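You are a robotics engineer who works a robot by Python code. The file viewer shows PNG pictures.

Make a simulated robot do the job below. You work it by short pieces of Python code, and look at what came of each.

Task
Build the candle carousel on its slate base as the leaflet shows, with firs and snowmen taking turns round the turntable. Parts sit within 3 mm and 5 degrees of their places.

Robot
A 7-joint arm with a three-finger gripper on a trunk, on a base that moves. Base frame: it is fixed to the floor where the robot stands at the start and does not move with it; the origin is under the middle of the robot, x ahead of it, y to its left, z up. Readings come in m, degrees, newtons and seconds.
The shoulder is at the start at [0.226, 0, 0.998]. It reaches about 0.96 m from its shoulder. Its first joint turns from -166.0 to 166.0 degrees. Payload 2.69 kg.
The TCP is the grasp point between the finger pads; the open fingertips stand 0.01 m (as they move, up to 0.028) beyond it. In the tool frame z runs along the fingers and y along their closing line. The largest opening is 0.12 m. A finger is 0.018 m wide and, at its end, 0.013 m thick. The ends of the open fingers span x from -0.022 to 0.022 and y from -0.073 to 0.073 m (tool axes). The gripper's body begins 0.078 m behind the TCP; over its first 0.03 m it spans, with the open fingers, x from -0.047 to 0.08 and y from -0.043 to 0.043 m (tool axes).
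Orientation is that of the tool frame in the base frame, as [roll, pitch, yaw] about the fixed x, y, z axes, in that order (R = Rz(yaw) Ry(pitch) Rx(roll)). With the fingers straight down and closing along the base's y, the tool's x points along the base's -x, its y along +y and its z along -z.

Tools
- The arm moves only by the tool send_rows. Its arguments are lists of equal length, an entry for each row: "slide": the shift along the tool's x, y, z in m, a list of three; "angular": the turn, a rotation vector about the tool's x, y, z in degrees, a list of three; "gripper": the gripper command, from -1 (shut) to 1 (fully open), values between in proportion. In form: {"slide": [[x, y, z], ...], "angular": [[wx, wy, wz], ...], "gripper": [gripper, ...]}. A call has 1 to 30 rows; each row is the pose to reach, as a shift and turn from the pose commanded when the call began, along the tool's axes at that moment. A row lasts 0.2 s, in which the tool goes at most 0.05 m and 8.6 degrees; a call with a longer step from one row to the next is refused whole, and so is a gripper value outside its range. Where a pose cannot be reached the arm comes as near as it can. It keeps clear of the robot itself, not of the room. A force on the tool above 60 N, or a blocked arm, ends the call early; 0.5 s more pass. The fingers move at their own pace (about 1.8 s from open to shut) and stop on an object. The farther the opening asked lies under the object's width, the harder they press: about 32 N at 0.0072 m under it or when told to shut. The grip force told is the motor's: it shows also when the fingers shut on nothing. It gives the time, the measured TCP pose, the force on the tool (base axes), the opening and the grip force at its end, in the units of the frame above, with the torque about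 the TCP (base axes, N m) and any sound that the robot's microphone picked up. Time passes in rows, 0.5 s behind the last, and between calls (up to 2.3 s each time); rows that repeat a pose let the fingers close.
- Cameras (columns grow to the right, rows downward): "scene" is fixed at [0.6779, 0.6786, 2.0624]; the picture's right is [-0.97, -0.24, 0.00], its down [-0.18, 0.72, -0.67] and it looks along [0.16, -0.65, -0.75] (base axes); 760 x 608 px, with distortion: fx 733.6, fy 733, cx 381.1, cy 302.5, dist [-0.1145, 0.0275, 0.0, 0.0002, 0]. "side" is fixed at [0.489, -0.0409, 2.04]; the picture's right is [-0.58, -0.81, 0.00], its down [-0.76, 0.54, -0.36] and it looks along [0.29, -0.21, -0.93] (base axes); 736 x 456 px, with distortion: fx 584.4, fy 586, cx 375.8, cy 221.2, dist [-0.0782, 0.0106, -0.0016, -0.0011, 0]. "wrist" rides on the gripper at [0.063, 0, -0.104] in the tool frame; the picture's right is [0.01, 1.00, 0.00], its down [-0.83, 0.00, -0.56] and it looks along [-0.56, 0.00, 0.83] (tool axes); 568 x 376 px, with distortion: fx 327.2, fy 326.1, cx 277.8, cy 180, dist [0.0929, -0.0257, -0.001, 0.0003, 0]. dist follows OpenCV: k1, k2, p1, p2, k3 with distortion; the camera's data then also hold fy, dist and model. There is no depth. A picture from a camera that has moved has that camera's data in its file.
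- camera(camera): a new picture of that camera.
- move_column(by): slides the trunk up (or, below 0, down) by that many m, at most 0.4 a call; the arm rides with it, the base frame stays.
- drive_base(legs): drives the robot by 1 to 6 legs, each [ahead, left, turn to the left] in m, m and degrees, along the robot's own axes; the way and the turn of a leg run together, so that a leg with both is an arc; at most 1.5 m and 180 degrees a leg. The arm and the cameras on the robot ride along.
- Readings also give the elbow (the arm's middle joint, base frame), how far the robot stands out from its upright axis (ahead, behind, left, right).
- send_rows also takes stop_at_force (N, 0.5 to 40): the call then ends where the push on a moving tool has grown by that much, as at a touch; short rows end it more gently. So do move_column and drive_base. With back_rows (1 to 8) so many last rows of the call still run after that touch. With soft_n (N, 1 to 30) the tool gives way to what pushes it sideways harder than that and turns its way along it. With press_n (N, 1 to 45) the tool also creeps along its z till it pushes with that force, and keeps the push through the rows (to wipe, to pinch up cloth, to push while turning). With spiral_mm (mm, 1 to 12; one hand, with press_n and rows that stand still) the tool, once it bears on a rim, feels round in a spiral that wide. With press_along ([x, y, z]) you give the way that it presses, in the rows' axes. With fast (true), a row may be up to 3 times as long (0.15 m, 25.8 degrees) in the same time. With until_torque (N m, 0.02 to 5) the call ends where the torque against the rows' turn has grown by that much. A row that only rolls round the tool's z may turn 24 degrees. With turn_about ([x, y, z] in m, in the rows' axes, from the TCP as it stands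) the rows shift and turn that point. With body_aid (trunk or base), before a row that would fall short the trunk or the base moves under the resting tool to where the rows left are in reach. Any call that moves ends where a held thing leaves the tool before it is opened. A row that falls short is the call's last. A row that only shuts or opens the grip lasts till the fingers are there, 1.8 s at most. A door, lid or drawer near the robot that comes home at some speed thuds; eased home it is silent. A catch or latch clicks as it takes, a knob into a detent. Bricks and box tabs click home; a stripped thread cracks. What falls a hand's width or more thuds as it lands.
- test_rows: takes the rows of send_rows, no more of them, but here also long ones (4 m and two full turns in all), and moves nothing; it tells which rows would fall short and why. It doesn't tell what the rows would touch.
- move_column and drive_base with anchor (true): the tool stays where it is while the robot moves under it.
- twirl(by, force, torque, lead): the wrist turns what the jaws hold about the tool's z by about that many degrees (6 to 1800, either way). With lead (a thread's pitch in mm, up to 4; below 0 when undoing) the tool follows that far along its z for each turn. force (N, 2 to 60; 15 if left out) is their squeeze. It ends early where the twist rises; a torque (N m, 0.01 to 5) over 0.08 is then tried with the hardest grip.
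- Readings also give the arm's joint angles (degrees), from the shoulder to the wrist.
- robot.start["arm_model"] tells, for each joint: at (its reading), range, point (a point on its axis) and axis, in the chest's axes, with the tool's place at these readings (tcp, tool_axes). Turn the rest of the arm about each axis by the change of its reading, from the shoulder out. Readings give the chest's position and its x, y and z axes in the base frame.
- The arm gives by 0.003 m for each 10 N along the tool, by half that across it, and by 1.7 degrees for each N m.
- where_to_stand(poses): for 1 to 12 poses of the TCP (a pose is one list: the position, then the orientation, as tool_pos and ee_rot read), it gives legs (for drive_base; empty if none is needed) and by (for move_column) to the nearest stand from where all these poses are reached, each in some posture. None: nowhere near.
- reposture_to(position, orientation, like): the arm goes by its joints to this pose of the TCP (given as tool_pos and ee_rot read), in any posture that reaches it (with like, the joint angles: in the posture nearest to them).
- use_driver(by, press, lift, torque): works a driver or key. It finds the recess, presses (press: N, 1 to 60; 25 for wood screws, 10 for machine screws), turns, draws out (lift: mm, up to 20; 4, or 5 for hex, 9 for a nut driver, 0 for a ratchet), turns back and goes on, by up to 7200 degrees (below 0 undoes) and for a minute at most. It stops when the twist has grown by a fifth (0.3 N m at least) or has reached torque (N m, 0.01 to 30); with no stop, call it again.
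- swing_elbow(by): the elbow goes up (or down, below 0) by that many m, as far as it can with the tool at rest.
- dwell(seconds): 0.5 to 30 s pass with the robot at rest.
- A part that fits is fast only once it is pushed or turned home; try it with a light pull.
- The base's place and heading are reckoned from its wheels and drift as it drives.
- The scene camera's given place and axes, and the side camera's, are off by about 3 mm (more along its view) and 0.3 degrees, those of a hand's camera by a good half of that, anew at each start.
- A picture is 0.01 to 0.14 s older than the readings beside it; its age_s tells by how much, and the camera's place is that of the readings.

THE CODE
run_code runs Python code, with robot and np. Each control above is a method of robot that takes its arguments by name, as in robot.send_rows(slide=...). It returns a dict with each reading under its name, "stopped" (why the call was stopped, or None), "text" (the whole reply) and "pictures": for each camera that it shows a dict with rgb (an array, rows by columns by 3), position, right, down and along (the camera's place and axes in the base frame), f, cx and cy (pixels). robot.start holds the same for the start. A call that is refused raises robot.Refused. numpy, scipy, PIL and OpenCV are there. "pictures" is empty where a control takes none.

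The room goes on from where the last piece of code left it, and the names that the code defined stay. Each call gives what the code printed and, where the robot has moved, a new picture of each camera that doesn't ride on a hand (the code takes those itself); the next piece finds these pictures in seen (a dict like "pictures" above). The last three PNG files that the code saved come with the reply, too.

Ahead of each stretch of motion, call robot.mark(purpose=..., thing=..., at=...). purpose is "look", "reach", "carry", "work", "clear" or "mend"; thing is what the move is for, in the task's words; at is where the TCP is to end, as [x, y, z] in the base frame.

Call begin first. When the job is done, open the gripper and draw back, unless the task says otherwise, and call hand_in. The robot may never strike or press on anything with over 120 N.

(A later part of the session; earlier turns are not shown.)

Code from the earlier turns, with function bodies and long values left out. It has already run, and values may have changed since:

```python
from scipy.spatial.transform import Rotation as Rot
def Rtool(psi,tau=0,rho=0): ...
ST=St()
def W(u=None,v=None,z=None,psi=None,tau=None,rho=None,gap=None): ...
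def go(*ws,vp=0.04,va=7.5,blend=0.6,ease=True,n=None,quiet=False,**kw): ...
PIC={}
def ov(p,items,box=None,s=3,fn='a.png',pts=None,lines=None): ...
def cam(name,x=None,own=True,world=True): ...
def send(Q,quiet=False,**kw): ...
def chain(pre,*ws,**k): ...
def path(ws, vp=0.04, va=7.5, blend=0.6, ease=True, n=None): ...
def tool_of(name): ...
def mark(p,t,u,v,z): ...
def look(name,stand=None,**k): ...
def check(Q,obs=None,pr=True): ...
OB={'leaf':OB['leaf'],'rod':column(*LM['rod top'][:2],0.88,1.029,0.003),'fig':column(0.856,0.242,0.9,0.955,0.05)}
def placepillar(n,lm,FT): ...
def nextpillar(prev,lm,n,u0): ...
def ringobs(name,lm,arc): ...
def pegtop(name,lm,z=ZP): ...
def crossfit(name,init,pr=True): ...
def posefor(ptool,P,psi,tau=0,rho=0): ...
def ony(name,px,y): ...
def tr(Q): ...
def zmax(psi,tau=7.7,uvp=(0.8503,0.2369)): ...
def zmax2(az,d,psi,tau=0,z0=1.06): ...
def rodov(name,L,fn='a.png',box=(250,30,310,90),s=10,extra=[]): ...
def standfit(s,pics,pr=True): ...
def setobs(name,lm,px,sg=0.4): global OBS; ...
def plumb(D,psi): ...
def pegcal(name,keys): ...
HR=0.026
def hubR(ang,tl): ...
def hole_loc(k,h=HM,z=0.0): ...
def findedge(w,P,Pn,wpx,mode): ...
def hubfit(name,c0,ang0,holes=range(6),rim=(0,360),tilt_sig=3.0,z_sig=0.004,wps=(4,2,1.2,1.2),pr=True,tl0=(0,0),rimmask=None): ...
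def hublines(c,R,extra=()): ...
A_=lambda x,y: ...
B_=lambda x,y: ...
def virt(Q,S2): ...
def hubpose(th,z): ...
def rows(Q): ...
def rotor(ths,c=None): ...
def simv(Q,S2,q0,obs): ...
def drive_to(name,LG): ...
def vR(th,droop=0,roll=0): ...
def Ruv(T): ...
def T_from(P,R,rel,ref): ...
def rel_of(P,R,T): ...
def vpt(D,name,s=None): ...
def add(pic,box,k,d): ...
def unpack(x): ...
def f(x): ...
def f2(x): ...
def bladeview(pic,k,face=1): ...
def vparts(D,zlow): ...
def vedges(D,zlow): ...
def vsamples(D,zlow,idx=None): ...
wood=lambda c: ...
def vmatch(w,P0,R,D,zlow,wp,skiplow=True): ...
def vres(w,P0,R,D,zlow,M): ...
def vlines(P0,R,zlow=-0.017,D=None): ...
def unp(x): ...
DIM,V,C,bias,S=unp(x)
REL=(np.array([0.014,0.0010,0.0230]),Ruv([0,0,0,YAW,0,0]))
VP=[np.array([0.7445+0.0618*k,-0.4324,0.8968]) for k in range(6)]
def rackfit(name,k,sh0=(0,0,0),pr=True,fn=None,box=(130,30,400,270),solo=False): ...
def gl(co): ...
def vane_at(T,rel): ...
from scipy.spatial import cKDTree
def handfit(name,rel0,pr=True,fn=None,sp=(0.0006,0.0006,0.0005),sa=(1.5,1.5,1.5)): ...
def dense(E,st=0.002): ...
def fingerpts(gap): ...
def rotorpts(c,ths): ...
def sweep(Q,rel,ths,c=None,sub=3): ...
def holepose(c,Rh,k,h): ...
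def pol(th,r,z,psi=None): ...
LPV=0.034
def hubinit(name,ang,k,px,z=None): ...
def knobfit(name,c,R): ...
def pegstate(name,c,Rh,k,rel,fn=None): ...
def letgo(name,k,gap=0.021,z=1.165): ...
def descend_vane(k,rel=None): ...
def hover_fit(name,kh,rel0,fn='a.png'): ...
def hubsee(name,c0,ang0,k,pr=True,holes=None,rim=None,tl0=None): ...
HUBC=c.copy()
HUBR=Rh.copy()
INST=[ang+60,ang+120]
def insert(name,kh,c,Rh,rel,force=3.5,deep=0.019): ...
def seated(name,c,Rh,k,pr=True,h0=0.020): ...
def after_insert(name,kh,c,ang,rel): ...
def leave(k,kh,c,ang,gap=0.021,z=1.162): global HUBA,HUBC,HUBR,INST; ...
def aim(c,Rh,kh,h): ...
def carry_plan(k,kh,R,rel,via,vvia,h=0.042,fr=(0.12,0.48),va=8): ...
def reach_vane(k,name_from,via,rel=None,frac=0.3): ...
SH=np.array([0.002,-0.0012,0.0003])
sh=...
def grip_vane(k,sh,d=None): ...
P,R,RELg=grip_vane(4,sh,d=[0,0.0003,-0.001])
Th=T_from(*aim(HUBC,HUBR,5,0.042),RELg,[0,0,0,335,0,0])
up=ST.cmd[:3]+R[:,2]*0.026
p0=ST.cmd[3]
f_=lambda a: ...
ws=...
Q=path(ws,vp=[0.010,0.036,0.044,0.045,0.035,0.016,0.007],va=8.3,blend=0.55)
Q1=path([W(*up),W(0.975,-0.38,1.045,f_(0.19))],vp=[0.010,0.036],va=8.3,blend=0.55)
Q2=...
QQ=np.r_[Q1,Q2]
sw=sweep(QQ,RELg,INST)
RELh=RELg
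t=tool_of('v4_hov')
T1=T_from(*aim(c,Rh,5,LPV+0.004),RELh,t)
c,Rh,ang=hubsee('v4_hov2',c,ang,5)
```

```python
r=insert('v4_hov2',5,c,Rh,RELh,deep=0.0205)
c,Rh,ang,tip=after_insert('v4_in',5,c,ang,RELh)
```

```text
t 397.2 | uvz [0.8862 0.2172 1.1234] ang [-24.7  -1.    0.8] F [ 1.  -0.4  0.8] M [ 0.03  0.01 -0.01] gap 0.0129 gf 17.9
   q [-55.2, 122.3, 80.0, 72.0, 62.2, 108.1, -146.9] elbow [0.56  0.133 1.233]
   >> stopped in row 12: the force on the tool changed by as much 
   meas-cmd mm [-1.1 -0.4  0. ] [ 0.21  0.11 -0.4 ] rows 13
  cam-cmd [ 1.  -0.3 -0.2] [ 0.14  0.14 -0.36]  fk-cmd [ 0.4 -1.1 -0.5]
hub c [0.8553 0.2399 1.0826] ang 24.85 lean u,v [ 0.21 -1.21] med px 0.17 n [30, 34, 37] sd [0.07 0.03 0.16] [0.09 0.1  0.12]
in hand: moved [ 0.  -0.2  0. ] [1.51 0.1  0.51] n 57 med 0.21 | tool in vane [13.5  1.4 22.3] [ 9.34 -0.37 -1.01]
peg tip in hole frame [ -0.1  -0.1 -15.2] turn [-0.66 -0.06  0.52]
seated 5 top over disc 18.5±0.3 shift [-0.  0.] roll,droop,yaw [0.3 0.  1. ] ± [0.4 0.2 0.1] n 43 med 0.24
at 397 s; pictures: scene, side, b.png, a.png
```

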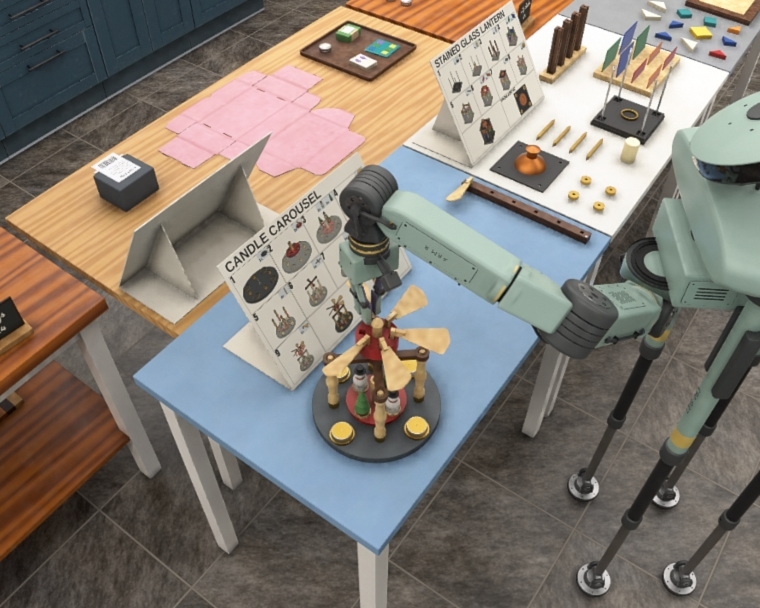

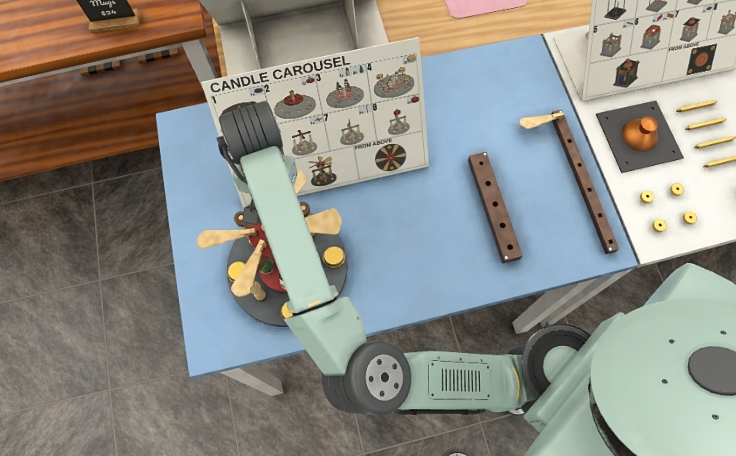

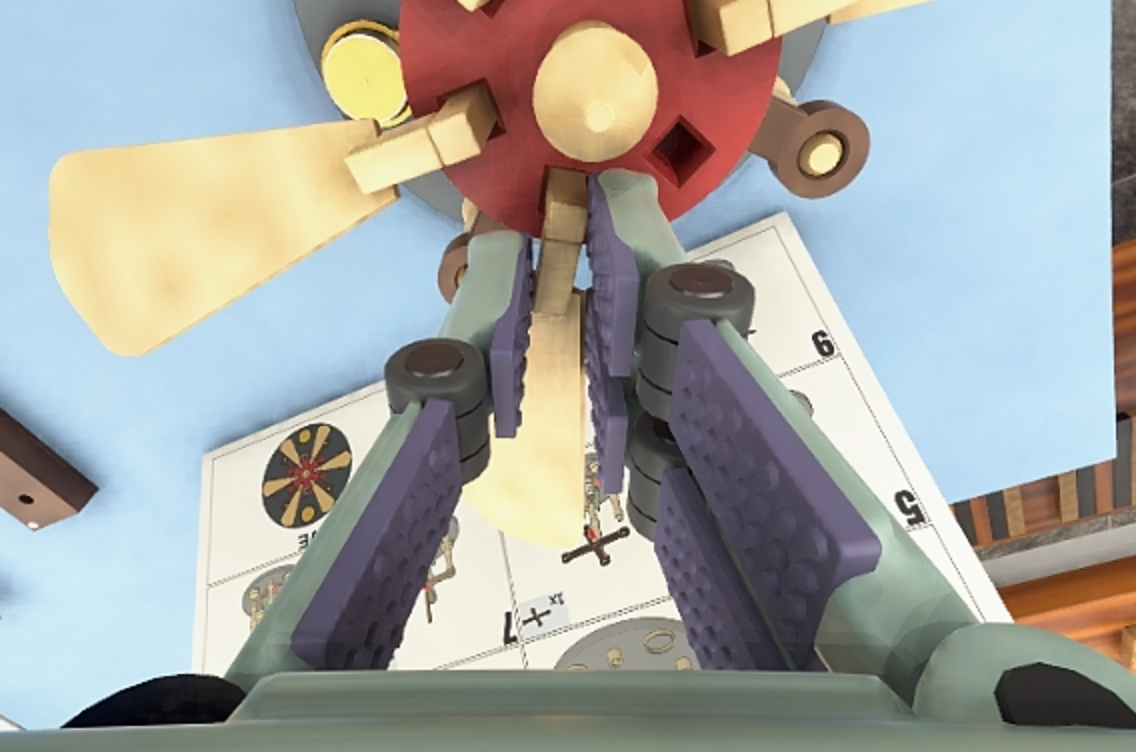

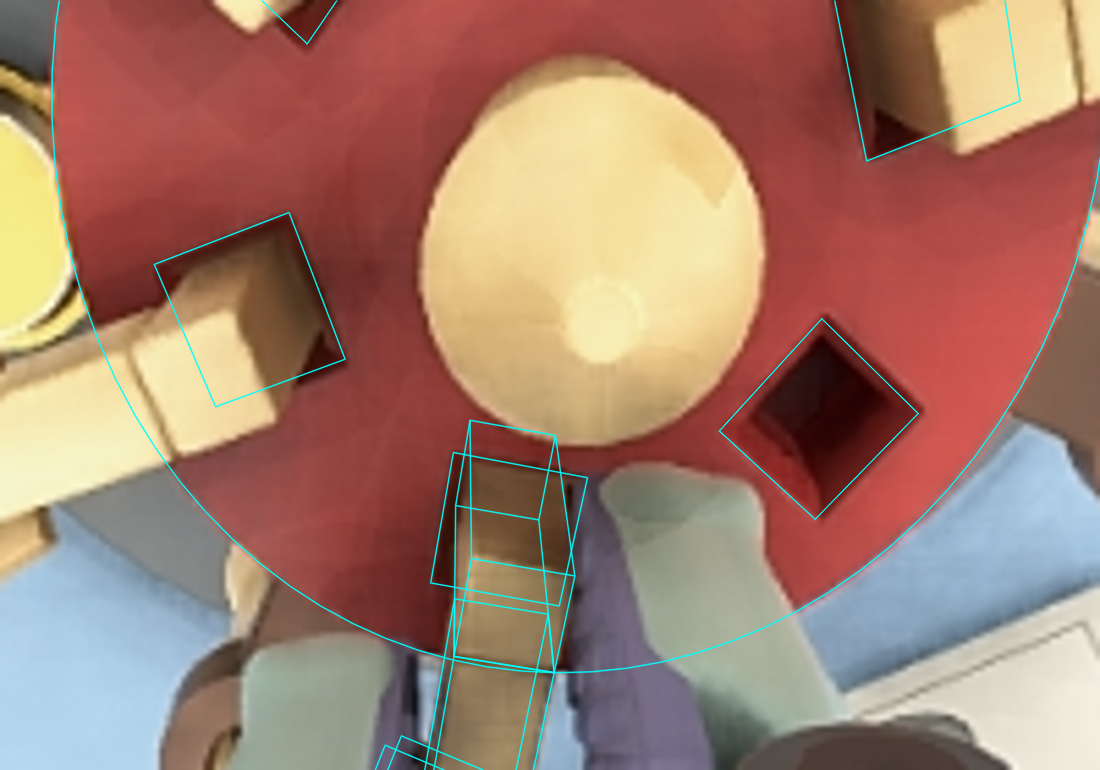

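```python
leave(4,5,c,ang)
def fingerdense(gap):
    out=[]
    for x0,x1,sg in((-0.009,0.009,-1),(0.004,0.022,1),(-0.022,-0.004,1)):
        X_,Y_,Z_=np.meshgrid(np.linspace(x0,x1,19),np.linspace(0,0.013,14),np.arange(0.0285,0.0,-0.002)); out.append(np.c_[X_.ravel(),sg*(gap/2+Y_.ravel()),Z_.ravel()])
    return np.concatenate(out)
VD=dense(vedges(DIM,-0.02),0.0005)
for sc in (0.014,0.017,0.019,0.021):
    rel=(np.array([sc,0.0010+(sc-0.014)*np.tan(np.radians(9.8)),0.023]),Ruv([0,0,0,9.9,0,0])); T_=T_from(np.array([HR,0,0.0195]),vR(0),rel,[0,0,0,10,0,0]); o_=[]
    for gap in (0.0129,0.0165,0.018):
        F_=T_[:3]+fingerdense(gap)@Ruv(T_).T
        o_.append([round(cKDTree((VD+[HR,0,0.0195])@vR(a_).T).query(F_)[0].min()*1000,1) for a_ in(60,-60)])
    print(sc,o_)
```

```text
every row is in reach
t 399.0 | uvz [0.888  0.2186 1.1613] ang [-24.7  -0.9   0.8] F [-0.7 -0.3  0.2] M [-0.    0.03  0.02] gap 0.0207 gf 0.1
   q [-52.0, 123.8, 78.1, 64.9, 63.4, 113.3, -144.7] elbow [0.574 0.127 1.239]
   meas-cmd mm [-0.2  1.3 -0.7] [ 0.07  0.07 -0.04] rows 6
  cam-cmd [-0.   0.9  0.3] [-0.04  0.08  0.01]  fk-cmd [-0.1 -0.2 -0.4]
hub c [0.8547 0.2402 1.0832] ang 24.89 lean u,v [-0.93 -1.09] med px 0.18 n [42, 35, 37] sd [0.07 0.04 0.25] [0.11 0.11 0.11]
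seated 4 top over disc 19.4±0.4 shift [-0.  -0.1] roll,droop,yaw [-0.2  2.8  0.6] ± [0.2 0.2 0.1] n 117 med 0.17
seated 5 top over disc 19.4±0.4 shift [-0.1 -0.2] roll,droop,yaw [-0.6  2.6  0.7] ± [0.3 0.2 0.1] n 86 med 0.21
0.014 [[np.float64(1.1), np.float64(14.7)], [np.float64(0.5), np.float64(13.3)], [np.float64(0.5), np.float64(12.8)]]
0.017 [[np.float64(3.3), np.float64(16.7)], [np.float64(2.2), np.float64(15.5)], [np.float64(1.8), np.float64(15.1)]]
0.019 [[np.float64(4.9), np.float64(18.3)], [np.float64(3.7), np.float64(17.2)], [np.float64(3.3), np.float64(16.7)]]
0.021 [[np.float64(6.4), np.float64(19.9)], [np.float64(5.3), np.float64(18.9)], [np.float64(4.8), np.float64(18.5)]]
at 399 s; pictures: scene, side, c.png
```

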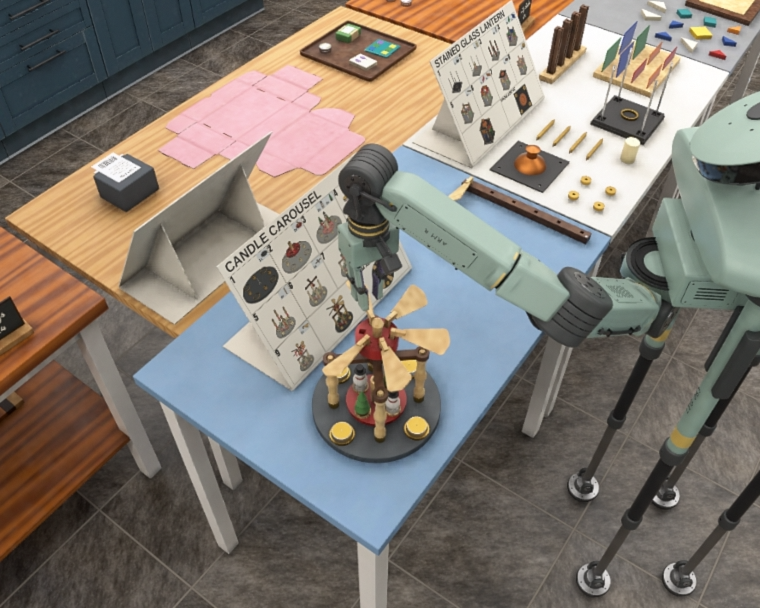

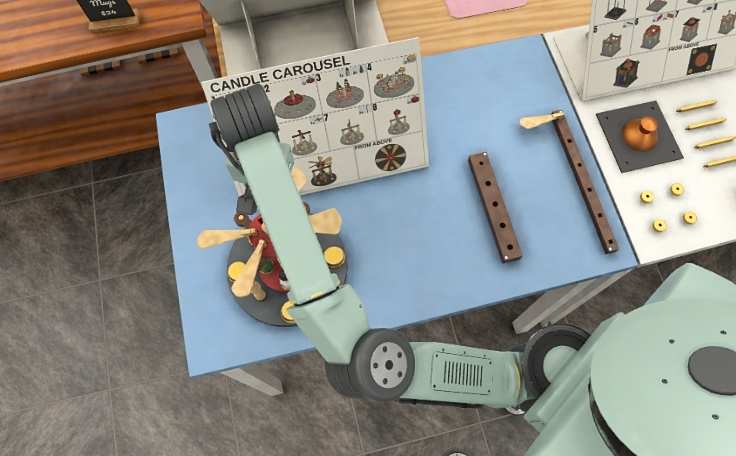

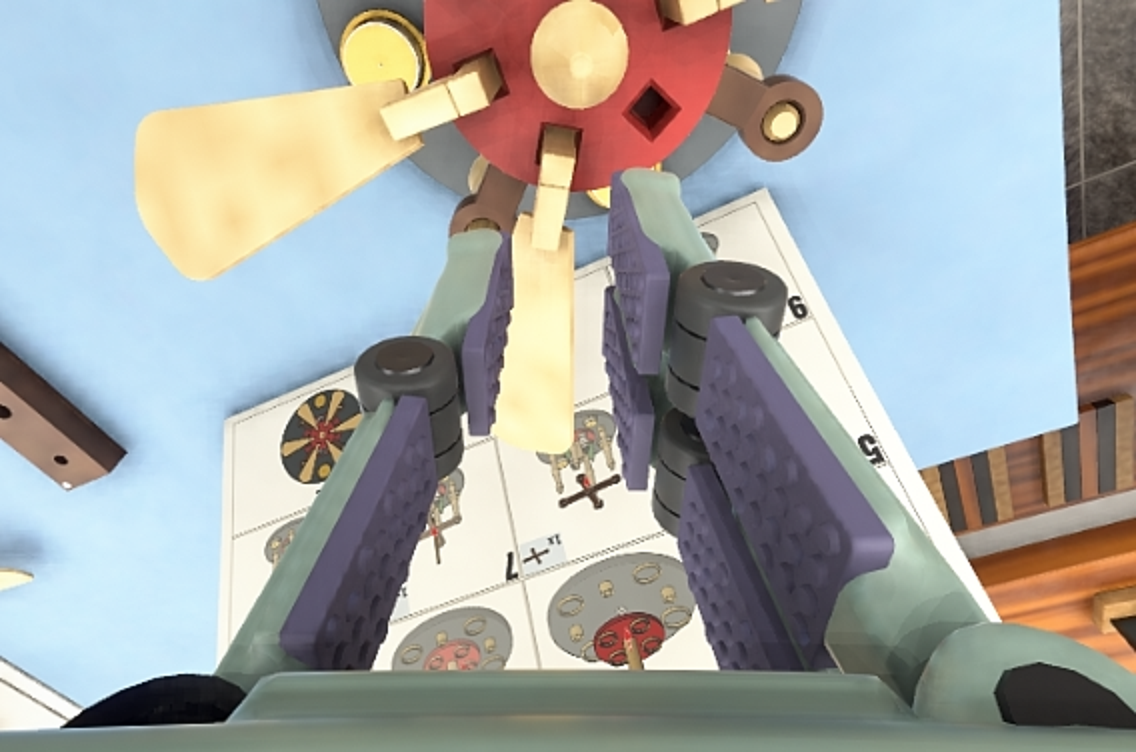

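```python
from PIL import Image
Image.fromarray(PIC['v4_after']['rgb']).resize((1136,752)).save('a.png')
for nm,fn in (('scene','b.png'),('side','c.png')):
    p=robot.camera(camera=nm)['pictures'][nm]; im=Image.fromarray(p['rgb']); im.resize((im.width*3//2,im.height*3//2)).save(fn)
print(ST.r['joint angles'], ST.gap)
```

```text
[-52.0, 123.8, 78.1, 64.9, 63.4, 113.3, -144.7] 0.021
at 399 s; pictures: a.png, b.png, c.png
```

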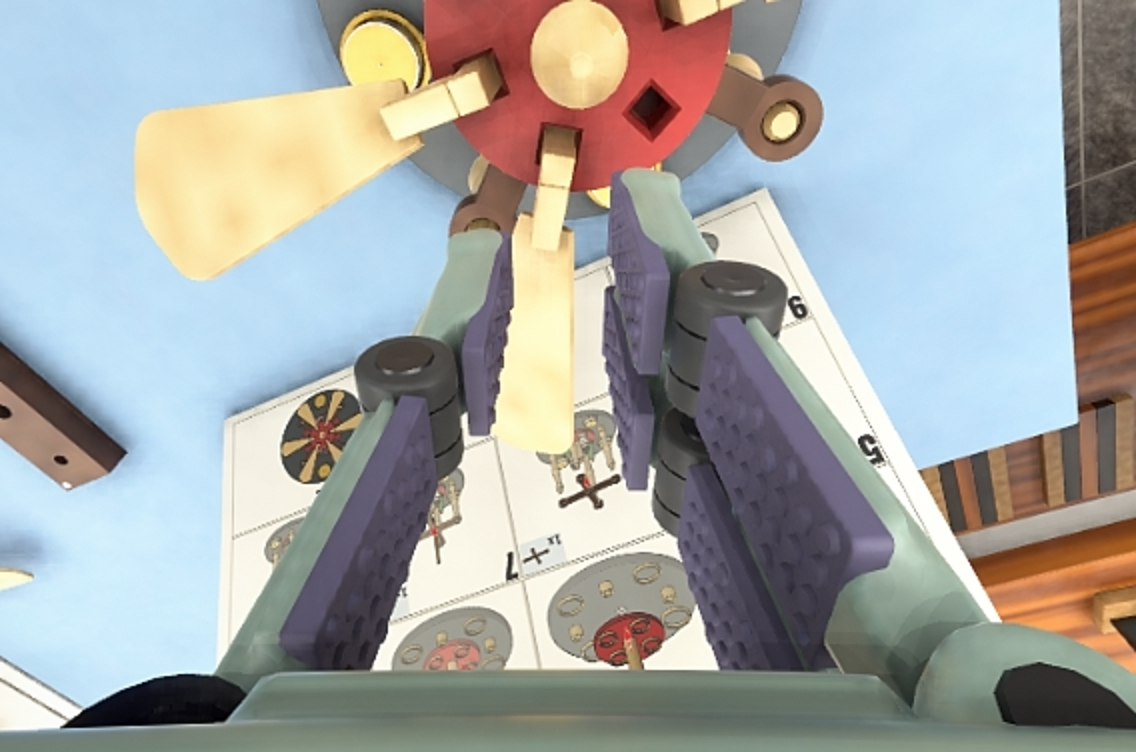

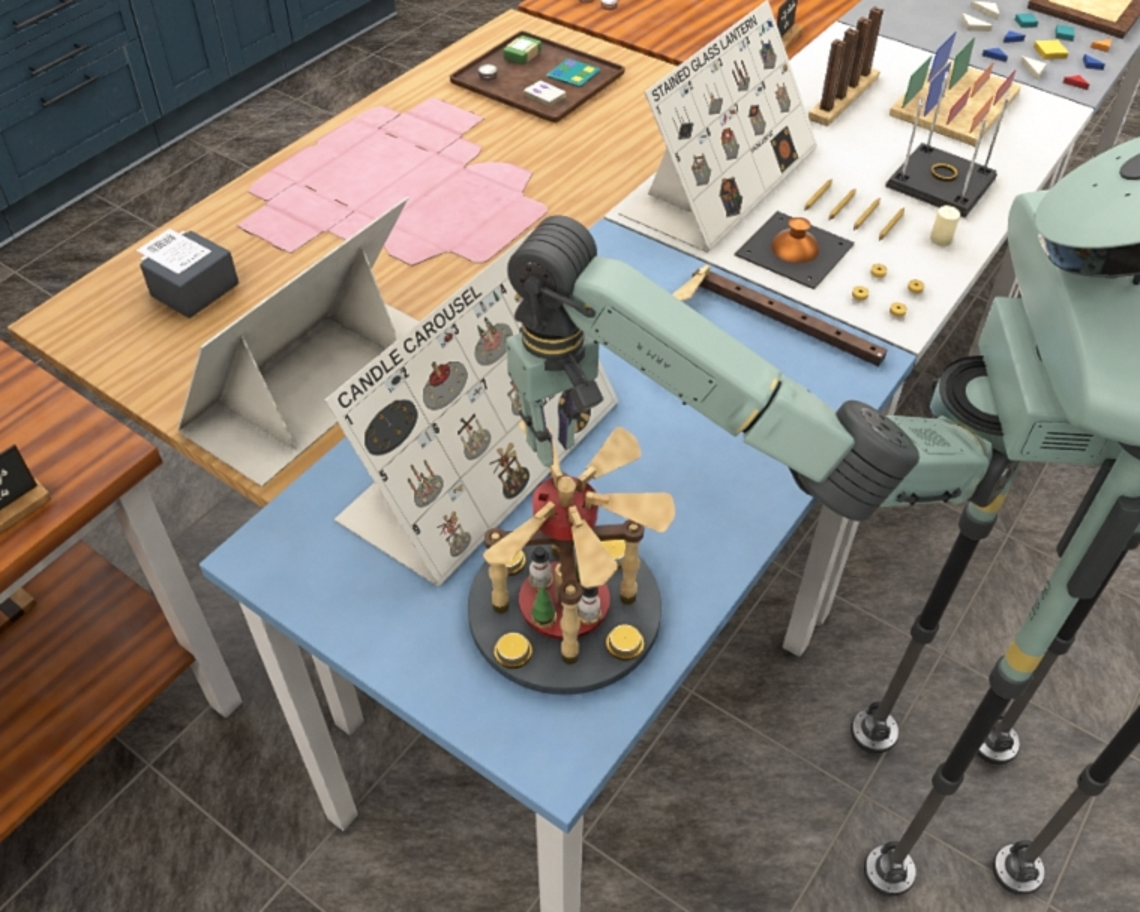

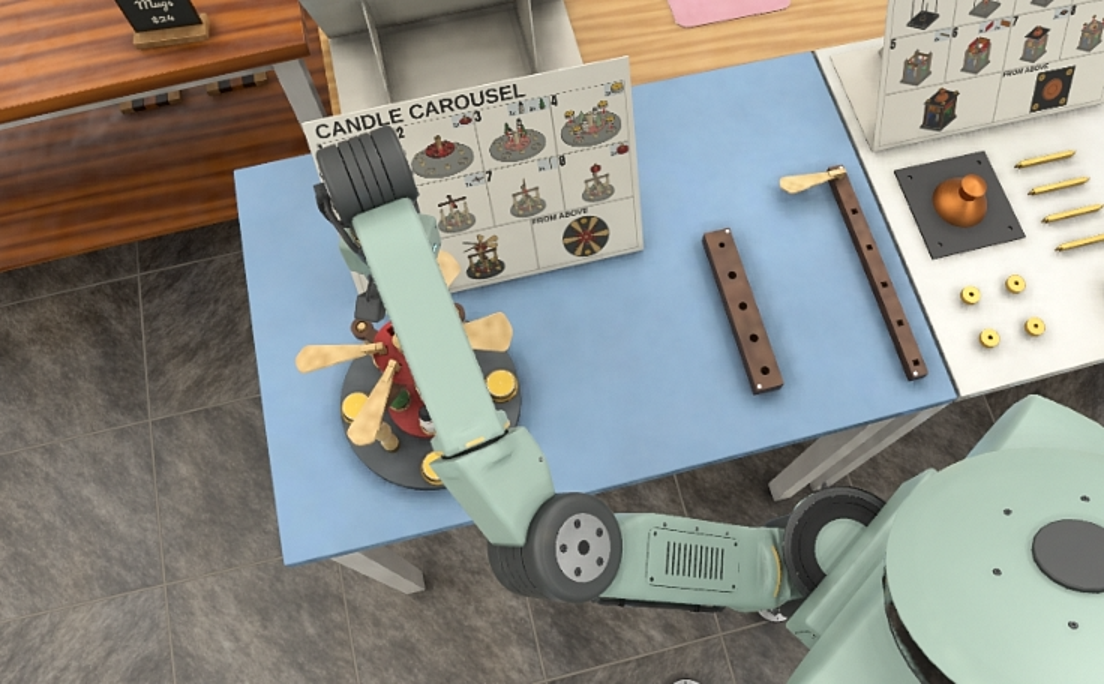

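```python
REL5=(np.array([0.019,0.0019,0.0235]),Ruv([0,0,0,10.2,0,0]))
print(REL[1].round(3),REL5[1].round(3))
ST.cmd=tool_of('v4_after')
Tg=T_from(VP[5]+SH,vR(90.4,2.5,-0.3),REL5,[0,0,0,100,0,0]); print(Tg.round(4))
f_=lambda a:Tg[3]+(ST.cmd[3]-Tg[3])*a
ws=[W(0.897,0.17,1.165,f_(0.92),0,0),W(0.93,0.0,1.16,f_(0.66),0,0,0.023),W(0.99,-0.25,1.135,f_(0.28),0,0),W(*Tg[:2]+[0,0.02],1.0,f_(0.0),*Tg[4:]),W(*Tg[:2],0.966,*Tg[3:]),W(*Tg[:2],0.946)]
Q=path(ws,vp=[0.035,0.045,0.045,0.042,0.026,0.013],va=8.3,blend=0.6)
print(len(Q),np.abs(np.diff(Q[:,3])).max())
print(Q.round(3))
print(tr(Q)); OB['rotor']=rotor(INST); print(check(Q,{k_:OB[k_] for k_ in('leaf','cross','rotor')})); print(sweep(Q,None,INST))
```

```text
[[-0.984 -0.181  0.   ]
 [-0.181  0.984  0.   ]
 [ 0.     0.    -1.   ]] [[-0.984 -0.177  0.   ]
 [-0.177  0.984  0.   ]
 [ 0.     0.    -1.   ]]
[  1.0533  -0.4136   0.9197 100.6098  -2.5136   0.1477]
33 8.229299658133641
[[  0.89    0.207   1.163 330.689  -0.673   0.652   0.021]
 [  0.894   0.188   1.164 323.298  -0.333   0.323   0.021]
 [  0.898   0.166   1.165 315.081  -0.065   0.063   0.023]
 [  0.902   0.143   1.164 306.855  -0.002   0.002   0.023]
 [  0.907   0.12    1.164 298.625  -0.      0.      0.023]
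 [  0.911   0.097   1.163 290.396   0.      0.      0.023]
 [  0.916   0.074   1.162 282.167   0.      0.      0.023]
 [  0.92    0.052   1.162 273.937   0.      0.      0.023]
 [  0.924   0.029   1.161 265.708   0.      0.      0.023]
 [  0.929   0.006   1.16  257.479   0.      0.      0.023]
 [  0.934  -0.017   1.158 249.25    0.      0.      0.023]
 [  0.94   -0.04    1.156 241.02    0.      0.      0.023]
 [  0.945  -0.064   1.154 232.791   0.      0.      0.023]
 [  0.951  -0.087   1.151 224.562   0.      0.      0.023]
 [  0.956  -0.11    1.149 216.332   0.      0.      0.023]
 [  0.962  -0.133   1.147 208.103   0.      0.      0.023]
 [  0.967  -0.156   1.144 199.874   0.      0.      0.023]
 [  0.973  -0.179   1.142 191.644   0.      0.      0.023]
 [  0.978  -0.202   1.14  183.415  -0.      0.      0.023]
 [  0.984  -0.225   1.137 175.186  -0.003   0.      0.023]
 [  0.99   -0.247   1.132 166.958  -0.064   0.004   0.023]
 [  0.997  -0.266   1.119 158.733  -0.295   0.017   0.023]
 [  1.005  -0.285   1.103 150.51   -0.604   0.036   0.023]
 [  1.013  -0.302   1.086 142.286  -0.919   0.054   0.023]
 [  1.021  -0.32    1.069 134.063  -1.233   0.072   0.023]
 [  1.029  -0.338   1.052 125.84   -1.548   0.091   0.023]
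 [  1.037  -0.356   1.035 117.617  -1.863   0.109   0.023]
 [  1.045  -0.374   1.018 109.472  -2.174   0.128   0.023]
 [  1.051  -0.391   1.    102.893  -2.426   0.143   0.023]
 [  1.053  -0.405   0.98  100.744  -2.508   0.147   0.023]
 [  1.053  -0.412   0.962 100.611  -2.514   0.148   0.023]
 [  1.053  -0.414   0.951 100.61   -2.514   0.148   0.023]
 [  1.053  -0.414   0.946 100.61   -2.514   0.148   0.023]]
every row is in reach
check: rows 33 clear (np.float64(0.078), 'elb', 'rotor') at [  0.956  -0.11    1.149 216.332] err 0.0000 q end [ 18.  98.  78.  76.  84. 101.  16.] margin [113.   0.  69.  60.  80.   0.  30.] elbow end [ 0.861 -0.109  1.095] zmin 1.095
(np.float64(0.078), np.float64(3.6297146030925946e-06))
{0: (20, 9000), 1: (28, 9000), 2: (32, 9000), 3: (30, 9000), 4: (30, 9000), 5: (36, 9000), 6: (48, 9000), 7: (64, 9000), 8: (83, 9000), 9: (102, 9000), 10: (122, 9000), 11: (142, 9000)}
at 399 s; pictures: scene, side
```

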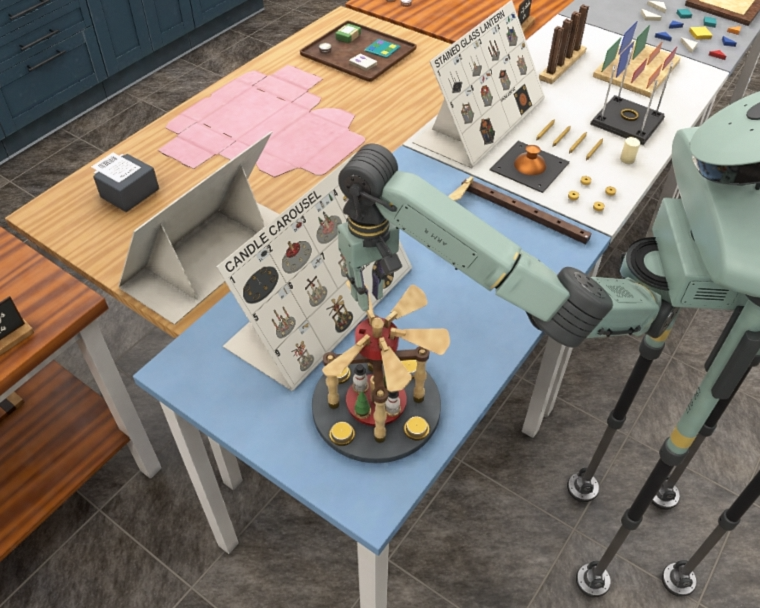

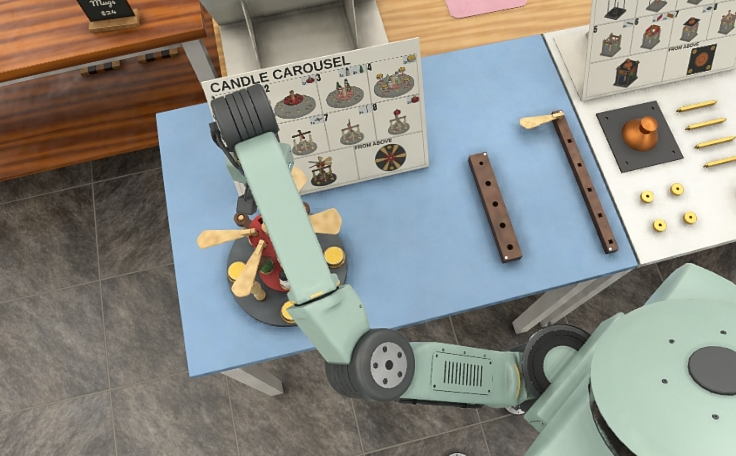

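```python
ST.cmd=tool_of('v4_after'); p0=ST.cmd[3]
ws=[W(0.897,0.17,1.165,p0,0,0),W(0.93,0.0,1.16,p0,0,0,0.023),W(0.99,-0.24,1.14,p0,0,0),W(*Tg[:2]+[0,0.02],1.01,p0,*Tg[4:]),W(*Tg[:2],0.972,p0,*Tg[4:]),W(*Tg[:2],0.946)]
Q=path(ws,vp=[0.028,0.032,0.032,0.03,0.022,0.013],va=8.3,blend=0.6,n=30)
dp=np.r_[5.5,np.full(26,8.42),7.5,0,0]; dp[28]=(p0-Tg[3])-dp.sum(); print(dp[28]); Q[:,3]=p0-np.cumsum(dp)
print(Q.round(3)[[0,1,2,20,22,24,25,26,27,28,29]])
s_=tr(Q); print(s_); cl,er=check(Q,{k_:OB[k_] for k_ in('leaf','cross','rotor')}); sw=sweep(Q,None,INST); print(sw)
RR=[Rtool(*ST.cmd[3:6])]+[Rtool(*q[3:6]) for q in Q]; mx=max(np.degrees(Rot.from_matrix(a.T@b).magnitude()) for a,b in zip(RR,RR[1:])); print(mx)
if s_.startswith('every') and cl>0.05 and mx<8.55 and 0<=dp[28]<5:
    mark('reach','vane',*Tg[:3]); send(Q); look('v5_pre',fn='b.png')
    P,R,sh=rackfit('v5_pre',5,SH,fn='a.png')
```

```text
2.675446847652921
[[  0.891   0.205   1.163 329.705  -0.637   0.617   0.021]
 [  0.895   0.182   1.164 321.285  -0.264   0.255   0.021]
 [  0.9     0.155   1.164 312.865  -0.038   0.037   0.023]
 [  1.022  -0.319   1.073 161.305  -1.287   0.076   0.023]
 [  1.039  -0.358   1.04  144.465  -1.935   0.114   0.023]
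 [  1.052  -0.394   1.006 127.625  -2.458   0.144   0.023]
 [  1.053  -0.405   0.989 119.205  -2.511   0.148   0.023]
 [  1.053  -0.411   0.973 110.785  -2.514   0.148   0.023]
 [  1.053  -0.413   0.96  103.285  -2.514   0.148   0.023]
 [  1.053  -0.414   0.951 100.61   -2.514   0.148   0.023]
 [  1.053  -0.414   0.946 100.61   -2.514   0.148   0.023]]
every row is in reach
check: rows 30 clear (np.float64(0.086), 'elb', 'rotor') at [  0.962  -0.127   1.149 228.665] err 0.0000 q end [ 18.  99.  79.  76.  83. 101.  16.] margin [113.   0.  68.  60.  81.   1.  31.] elbow end [ 0.861 -0.108  1.096] zmin 1.096
{0: (20, 9000), 1: (29, 9000), 2: (31, 9000), 3: (30, 9000), 4: (35, 9000), 5: (51, 9000), 6: (72, 9000), 7: (95, 9000), 8: (120, 9000), 9: (145, 9000)}
8.433129719162432
t 405.3 | uvz [ 1.0504 -0.4148  0.9422] ang [100.6  -1.9   0.3] F [ 0.2 -0.6  0.1] M [-0.    0.01  0.03] gap 0.0227 gf 0.1
   q [17.2, 100.2, 81.2, 77.0, 80.9, 98.9, 15.8] elbow [ 0.864 -0.106  1.105]
   meas-cmd mm [-2.9 -1.2 -3.8] [-0.    0.61  0.15] rows 30
  cam-cmd [-2.2  0.4 -4.7] [-0.17  0.57  0.25]  fk-cmd [-3.  -1.4 -5.5]
vane 5 [ 1.0554 -0.4328  0.897 ] th,droop,roll [90.31  2.44 -0.5 ] shift [ 1.9 -0.4  0.2] sd z 0.52 n [115] med 0.18 | tool in vane [17.8  3.8 45.1] [10.12  0.54  0.46]
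at 405 s; pictures: scene, side, b.png, a.png
```

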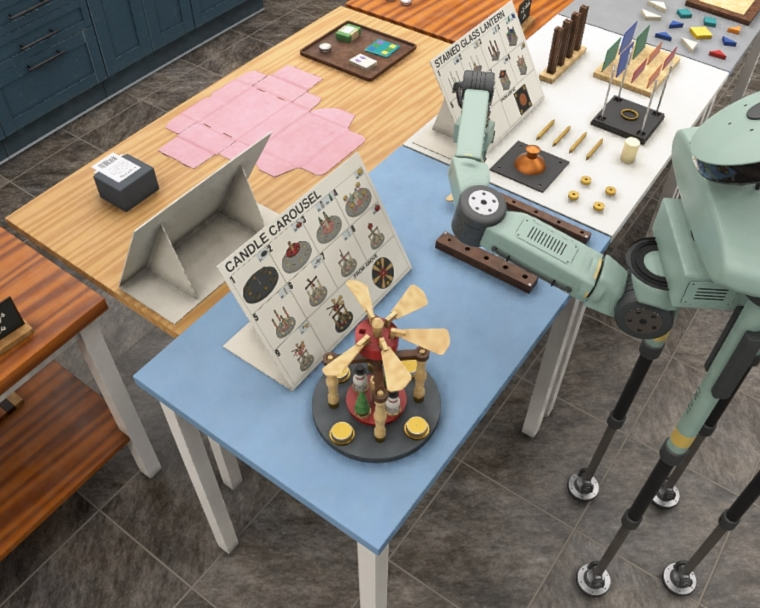

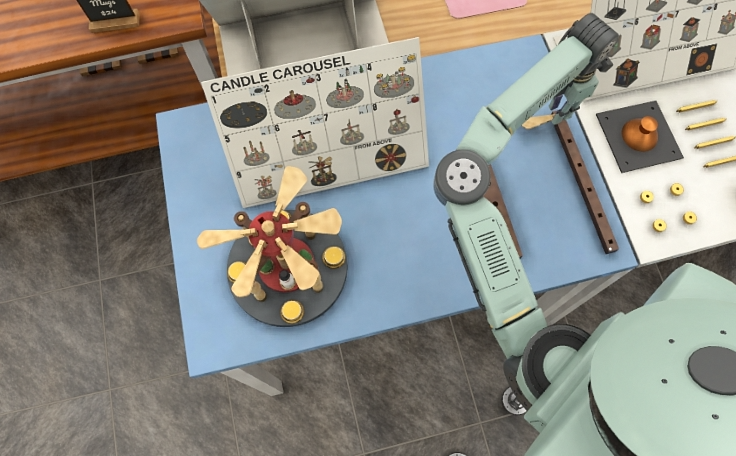

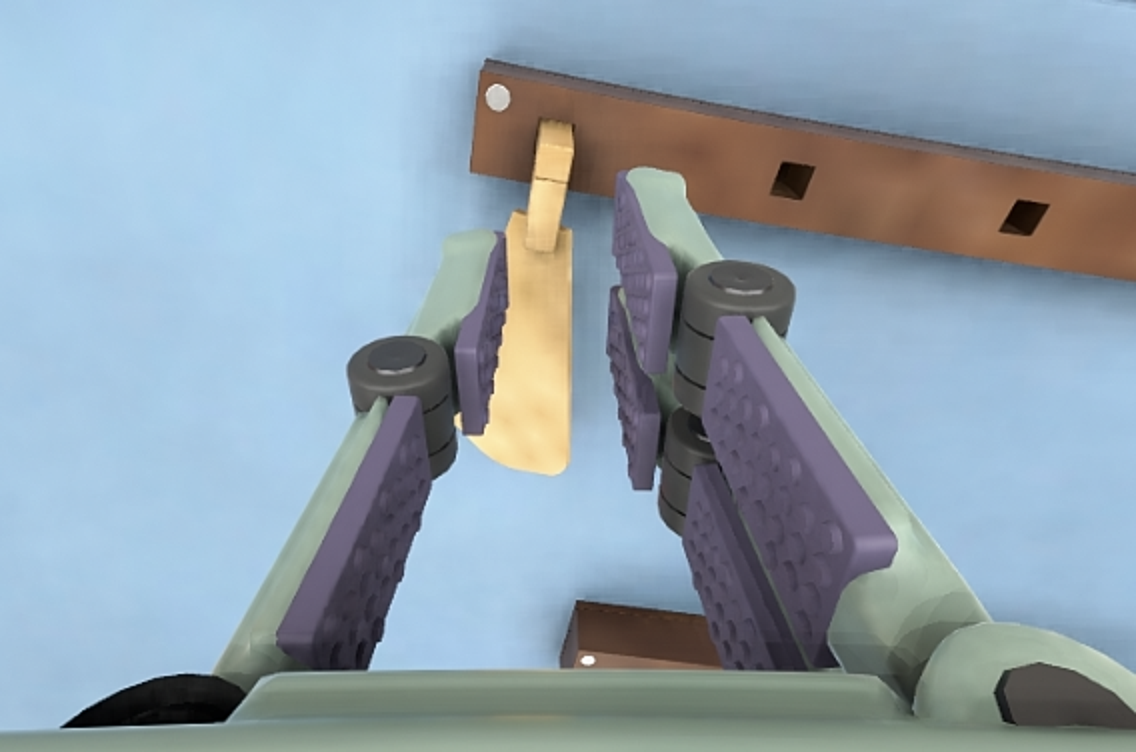

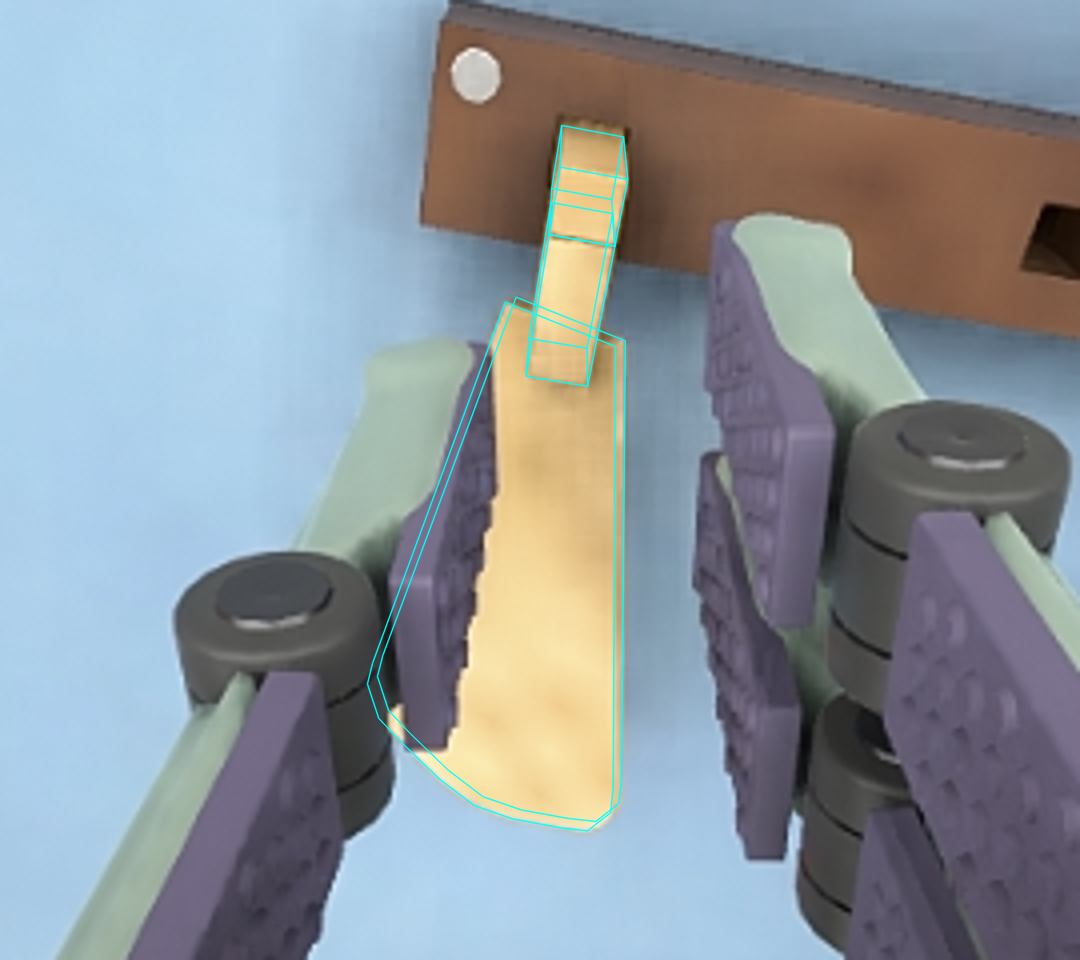

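```python
t0=tool_of('v5_pre'); look('v5_pre',fn='b.png'); print((tool_of('v5_pre')-t0).round(4))
P,R,sh=rackfit('v5_pre',5,SH)
for e in ST.log[-12:]: print(((e[1]-e[0][:6])[:3]*1000).round(1),(e[1]-e[0][:6])[3:].round(2),e[0][:4].round(3),e[2])
```

```text
cam-cmd [-2.2  0.4 -4.7] [-0.17  0.57  0.25]  fk-cmd [-3.  -1.4 -5.5]
[0. 0. 0. 0. 0. 0.]
vane 5 [ 1.0554 -0.4328  0.8969] th,droop,roll [90.29  2.41 -0.53] shift [ 1.9 -0.4  0.1] sd z 0.51 n [113] med 0.17 | tool in vane [17.7  3.7 45.2] [10.14  0.52  0.5 ]
[-2.  -1.6 -0.7] [ 0.1   0.06 -0.12] [  0.852   0.201   1.148 275.206] None
[ 0.3 -0.1  4.2] [-0.18 -0.12 -0.12] [  0.851   0.201   1.121 275.392] stopped in row 14: the force on the tool changed by as much as was asked; the commanded pose now lies on the row's line, as far along as the tool got
[-2.2 -0.3 -1.7] [0.13 0.05 0.04] [  0.852   0.201   1.162 275.083] None
[3.8 0.1 1.8] [ 0.3  -0.19 -0.16] [  0.992  -0.419   0.946 100.81 ] None
[ 0.4 -0.7 -0.4] [-0.15  0.39 -0.15] [  0.991  -0.418   0.921 100.862] None
[-2.9 -0.3 -0.4] [ 0.09  0.02 -0.16] [  0.993  -0.419   0.919 100.622] None
[0.3 2.5 0.3] [-0.02  0.09  0.16] [  0.975  -0.38    1.045 145.13 ] None
[-4.2  3.8 -2.7] [-0.1   0.18 -0.45] [  0.887   0.218   1.148 335.21 ] None
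[-0.   0.1  1.7] [0.13 0.   0.35] [  0.888   0.217   1.143 335.083] None
[-1.1 -0.5  3.5] [ 0.21  0.11 -0.4 ] [  0.887   0.218   1.12  335.104] stopped in row 12: the force on the tool changed by as much as was asked; the commanded pose now lies on the row's line, as far along as the tool got
[-0.2  1.3 -0.7] [ 0.07  0.07 -0.04] [  0.888   0.217   1.162 335.241] None
[-2.9 -1.2 -3.8] [-0.    0.61  0.15] [  1.053  -0.414   0.946 100.61 ] None
at 405 s; pictures: b.png
```

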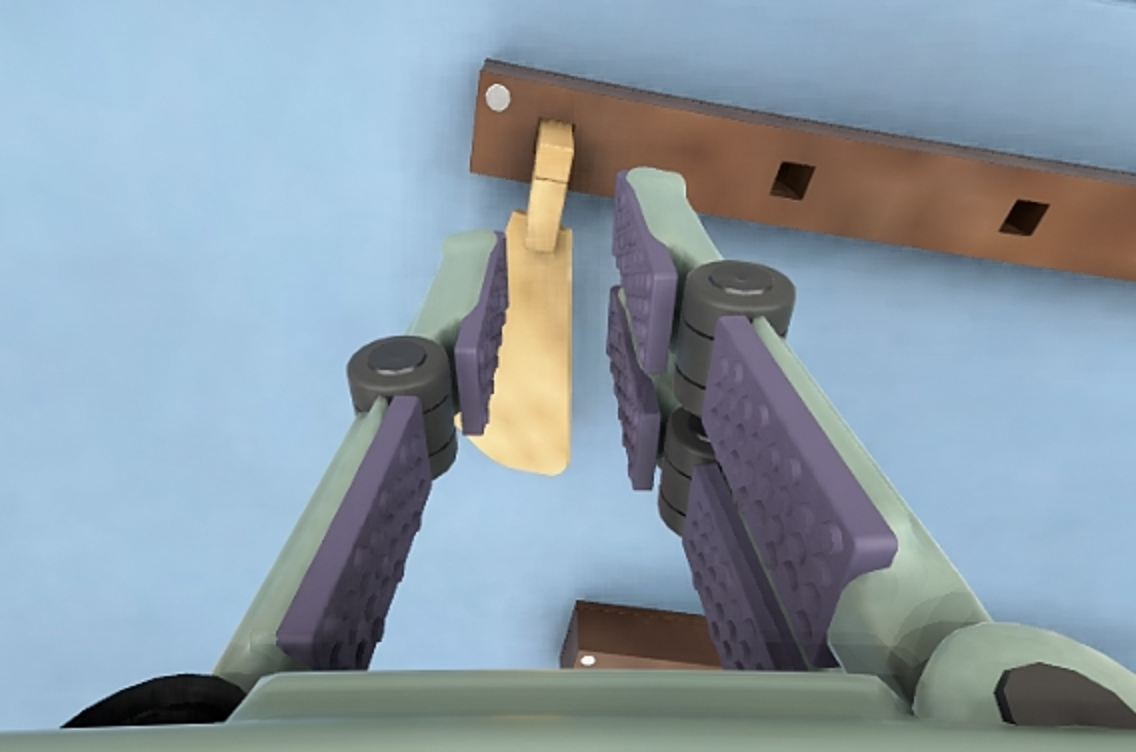

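```python
P,R,sh=descend_vane(5,REL5)
```

```text
vane 5 [ 1.0554 -0.4328  0.8969] th,droop,roll [90.29  2.41 -0.53] shift [ 1.9 -0.4  0.1] sd z 0.51 n [113] med 0.17 | tool in vane [17.7  3.7 45.2] [10.14  0.52  0.5 ]
[  2.    0.4 -21.8] [ 0.06 -0.52 -0.5 ]
t 406.6 | uvz [ 1.0516 -0.4132  0.9189] ang [100.5  -2.6  -0.4] F [ 0.7 -0.7  0.7] M [0.   0.02 0.02] gap 0.0227 gf 0.1
   q [16.1, 98.6, 82.3, 79.3, 82.7, 96.4, 15.1] elbow [ 0.862 -0.099  1.095]
   meas-cmd mm [-1.6 -0.3 -0.9] [ 0.01 -0.13 -0.3 ] rows 5
  cam-cmd [-0.4 -0.4  0.2] [ 0.12 -0.25 -0.36]  fk-cmd [-1.3 -1.1 -0.6]
vane 5 [ 1.0556 -0.4334  0.8976] th,droop,roll [90.52  2.78 -0.21] shift [ 2.1 -1.   0.8] sd z 0.58 n [100] med 0.10 | tool in vane [19.   2.5 23.3] [10.09  0.05 -0.73]
at 407 s; pictures: scene, side, b.png, a.png
```

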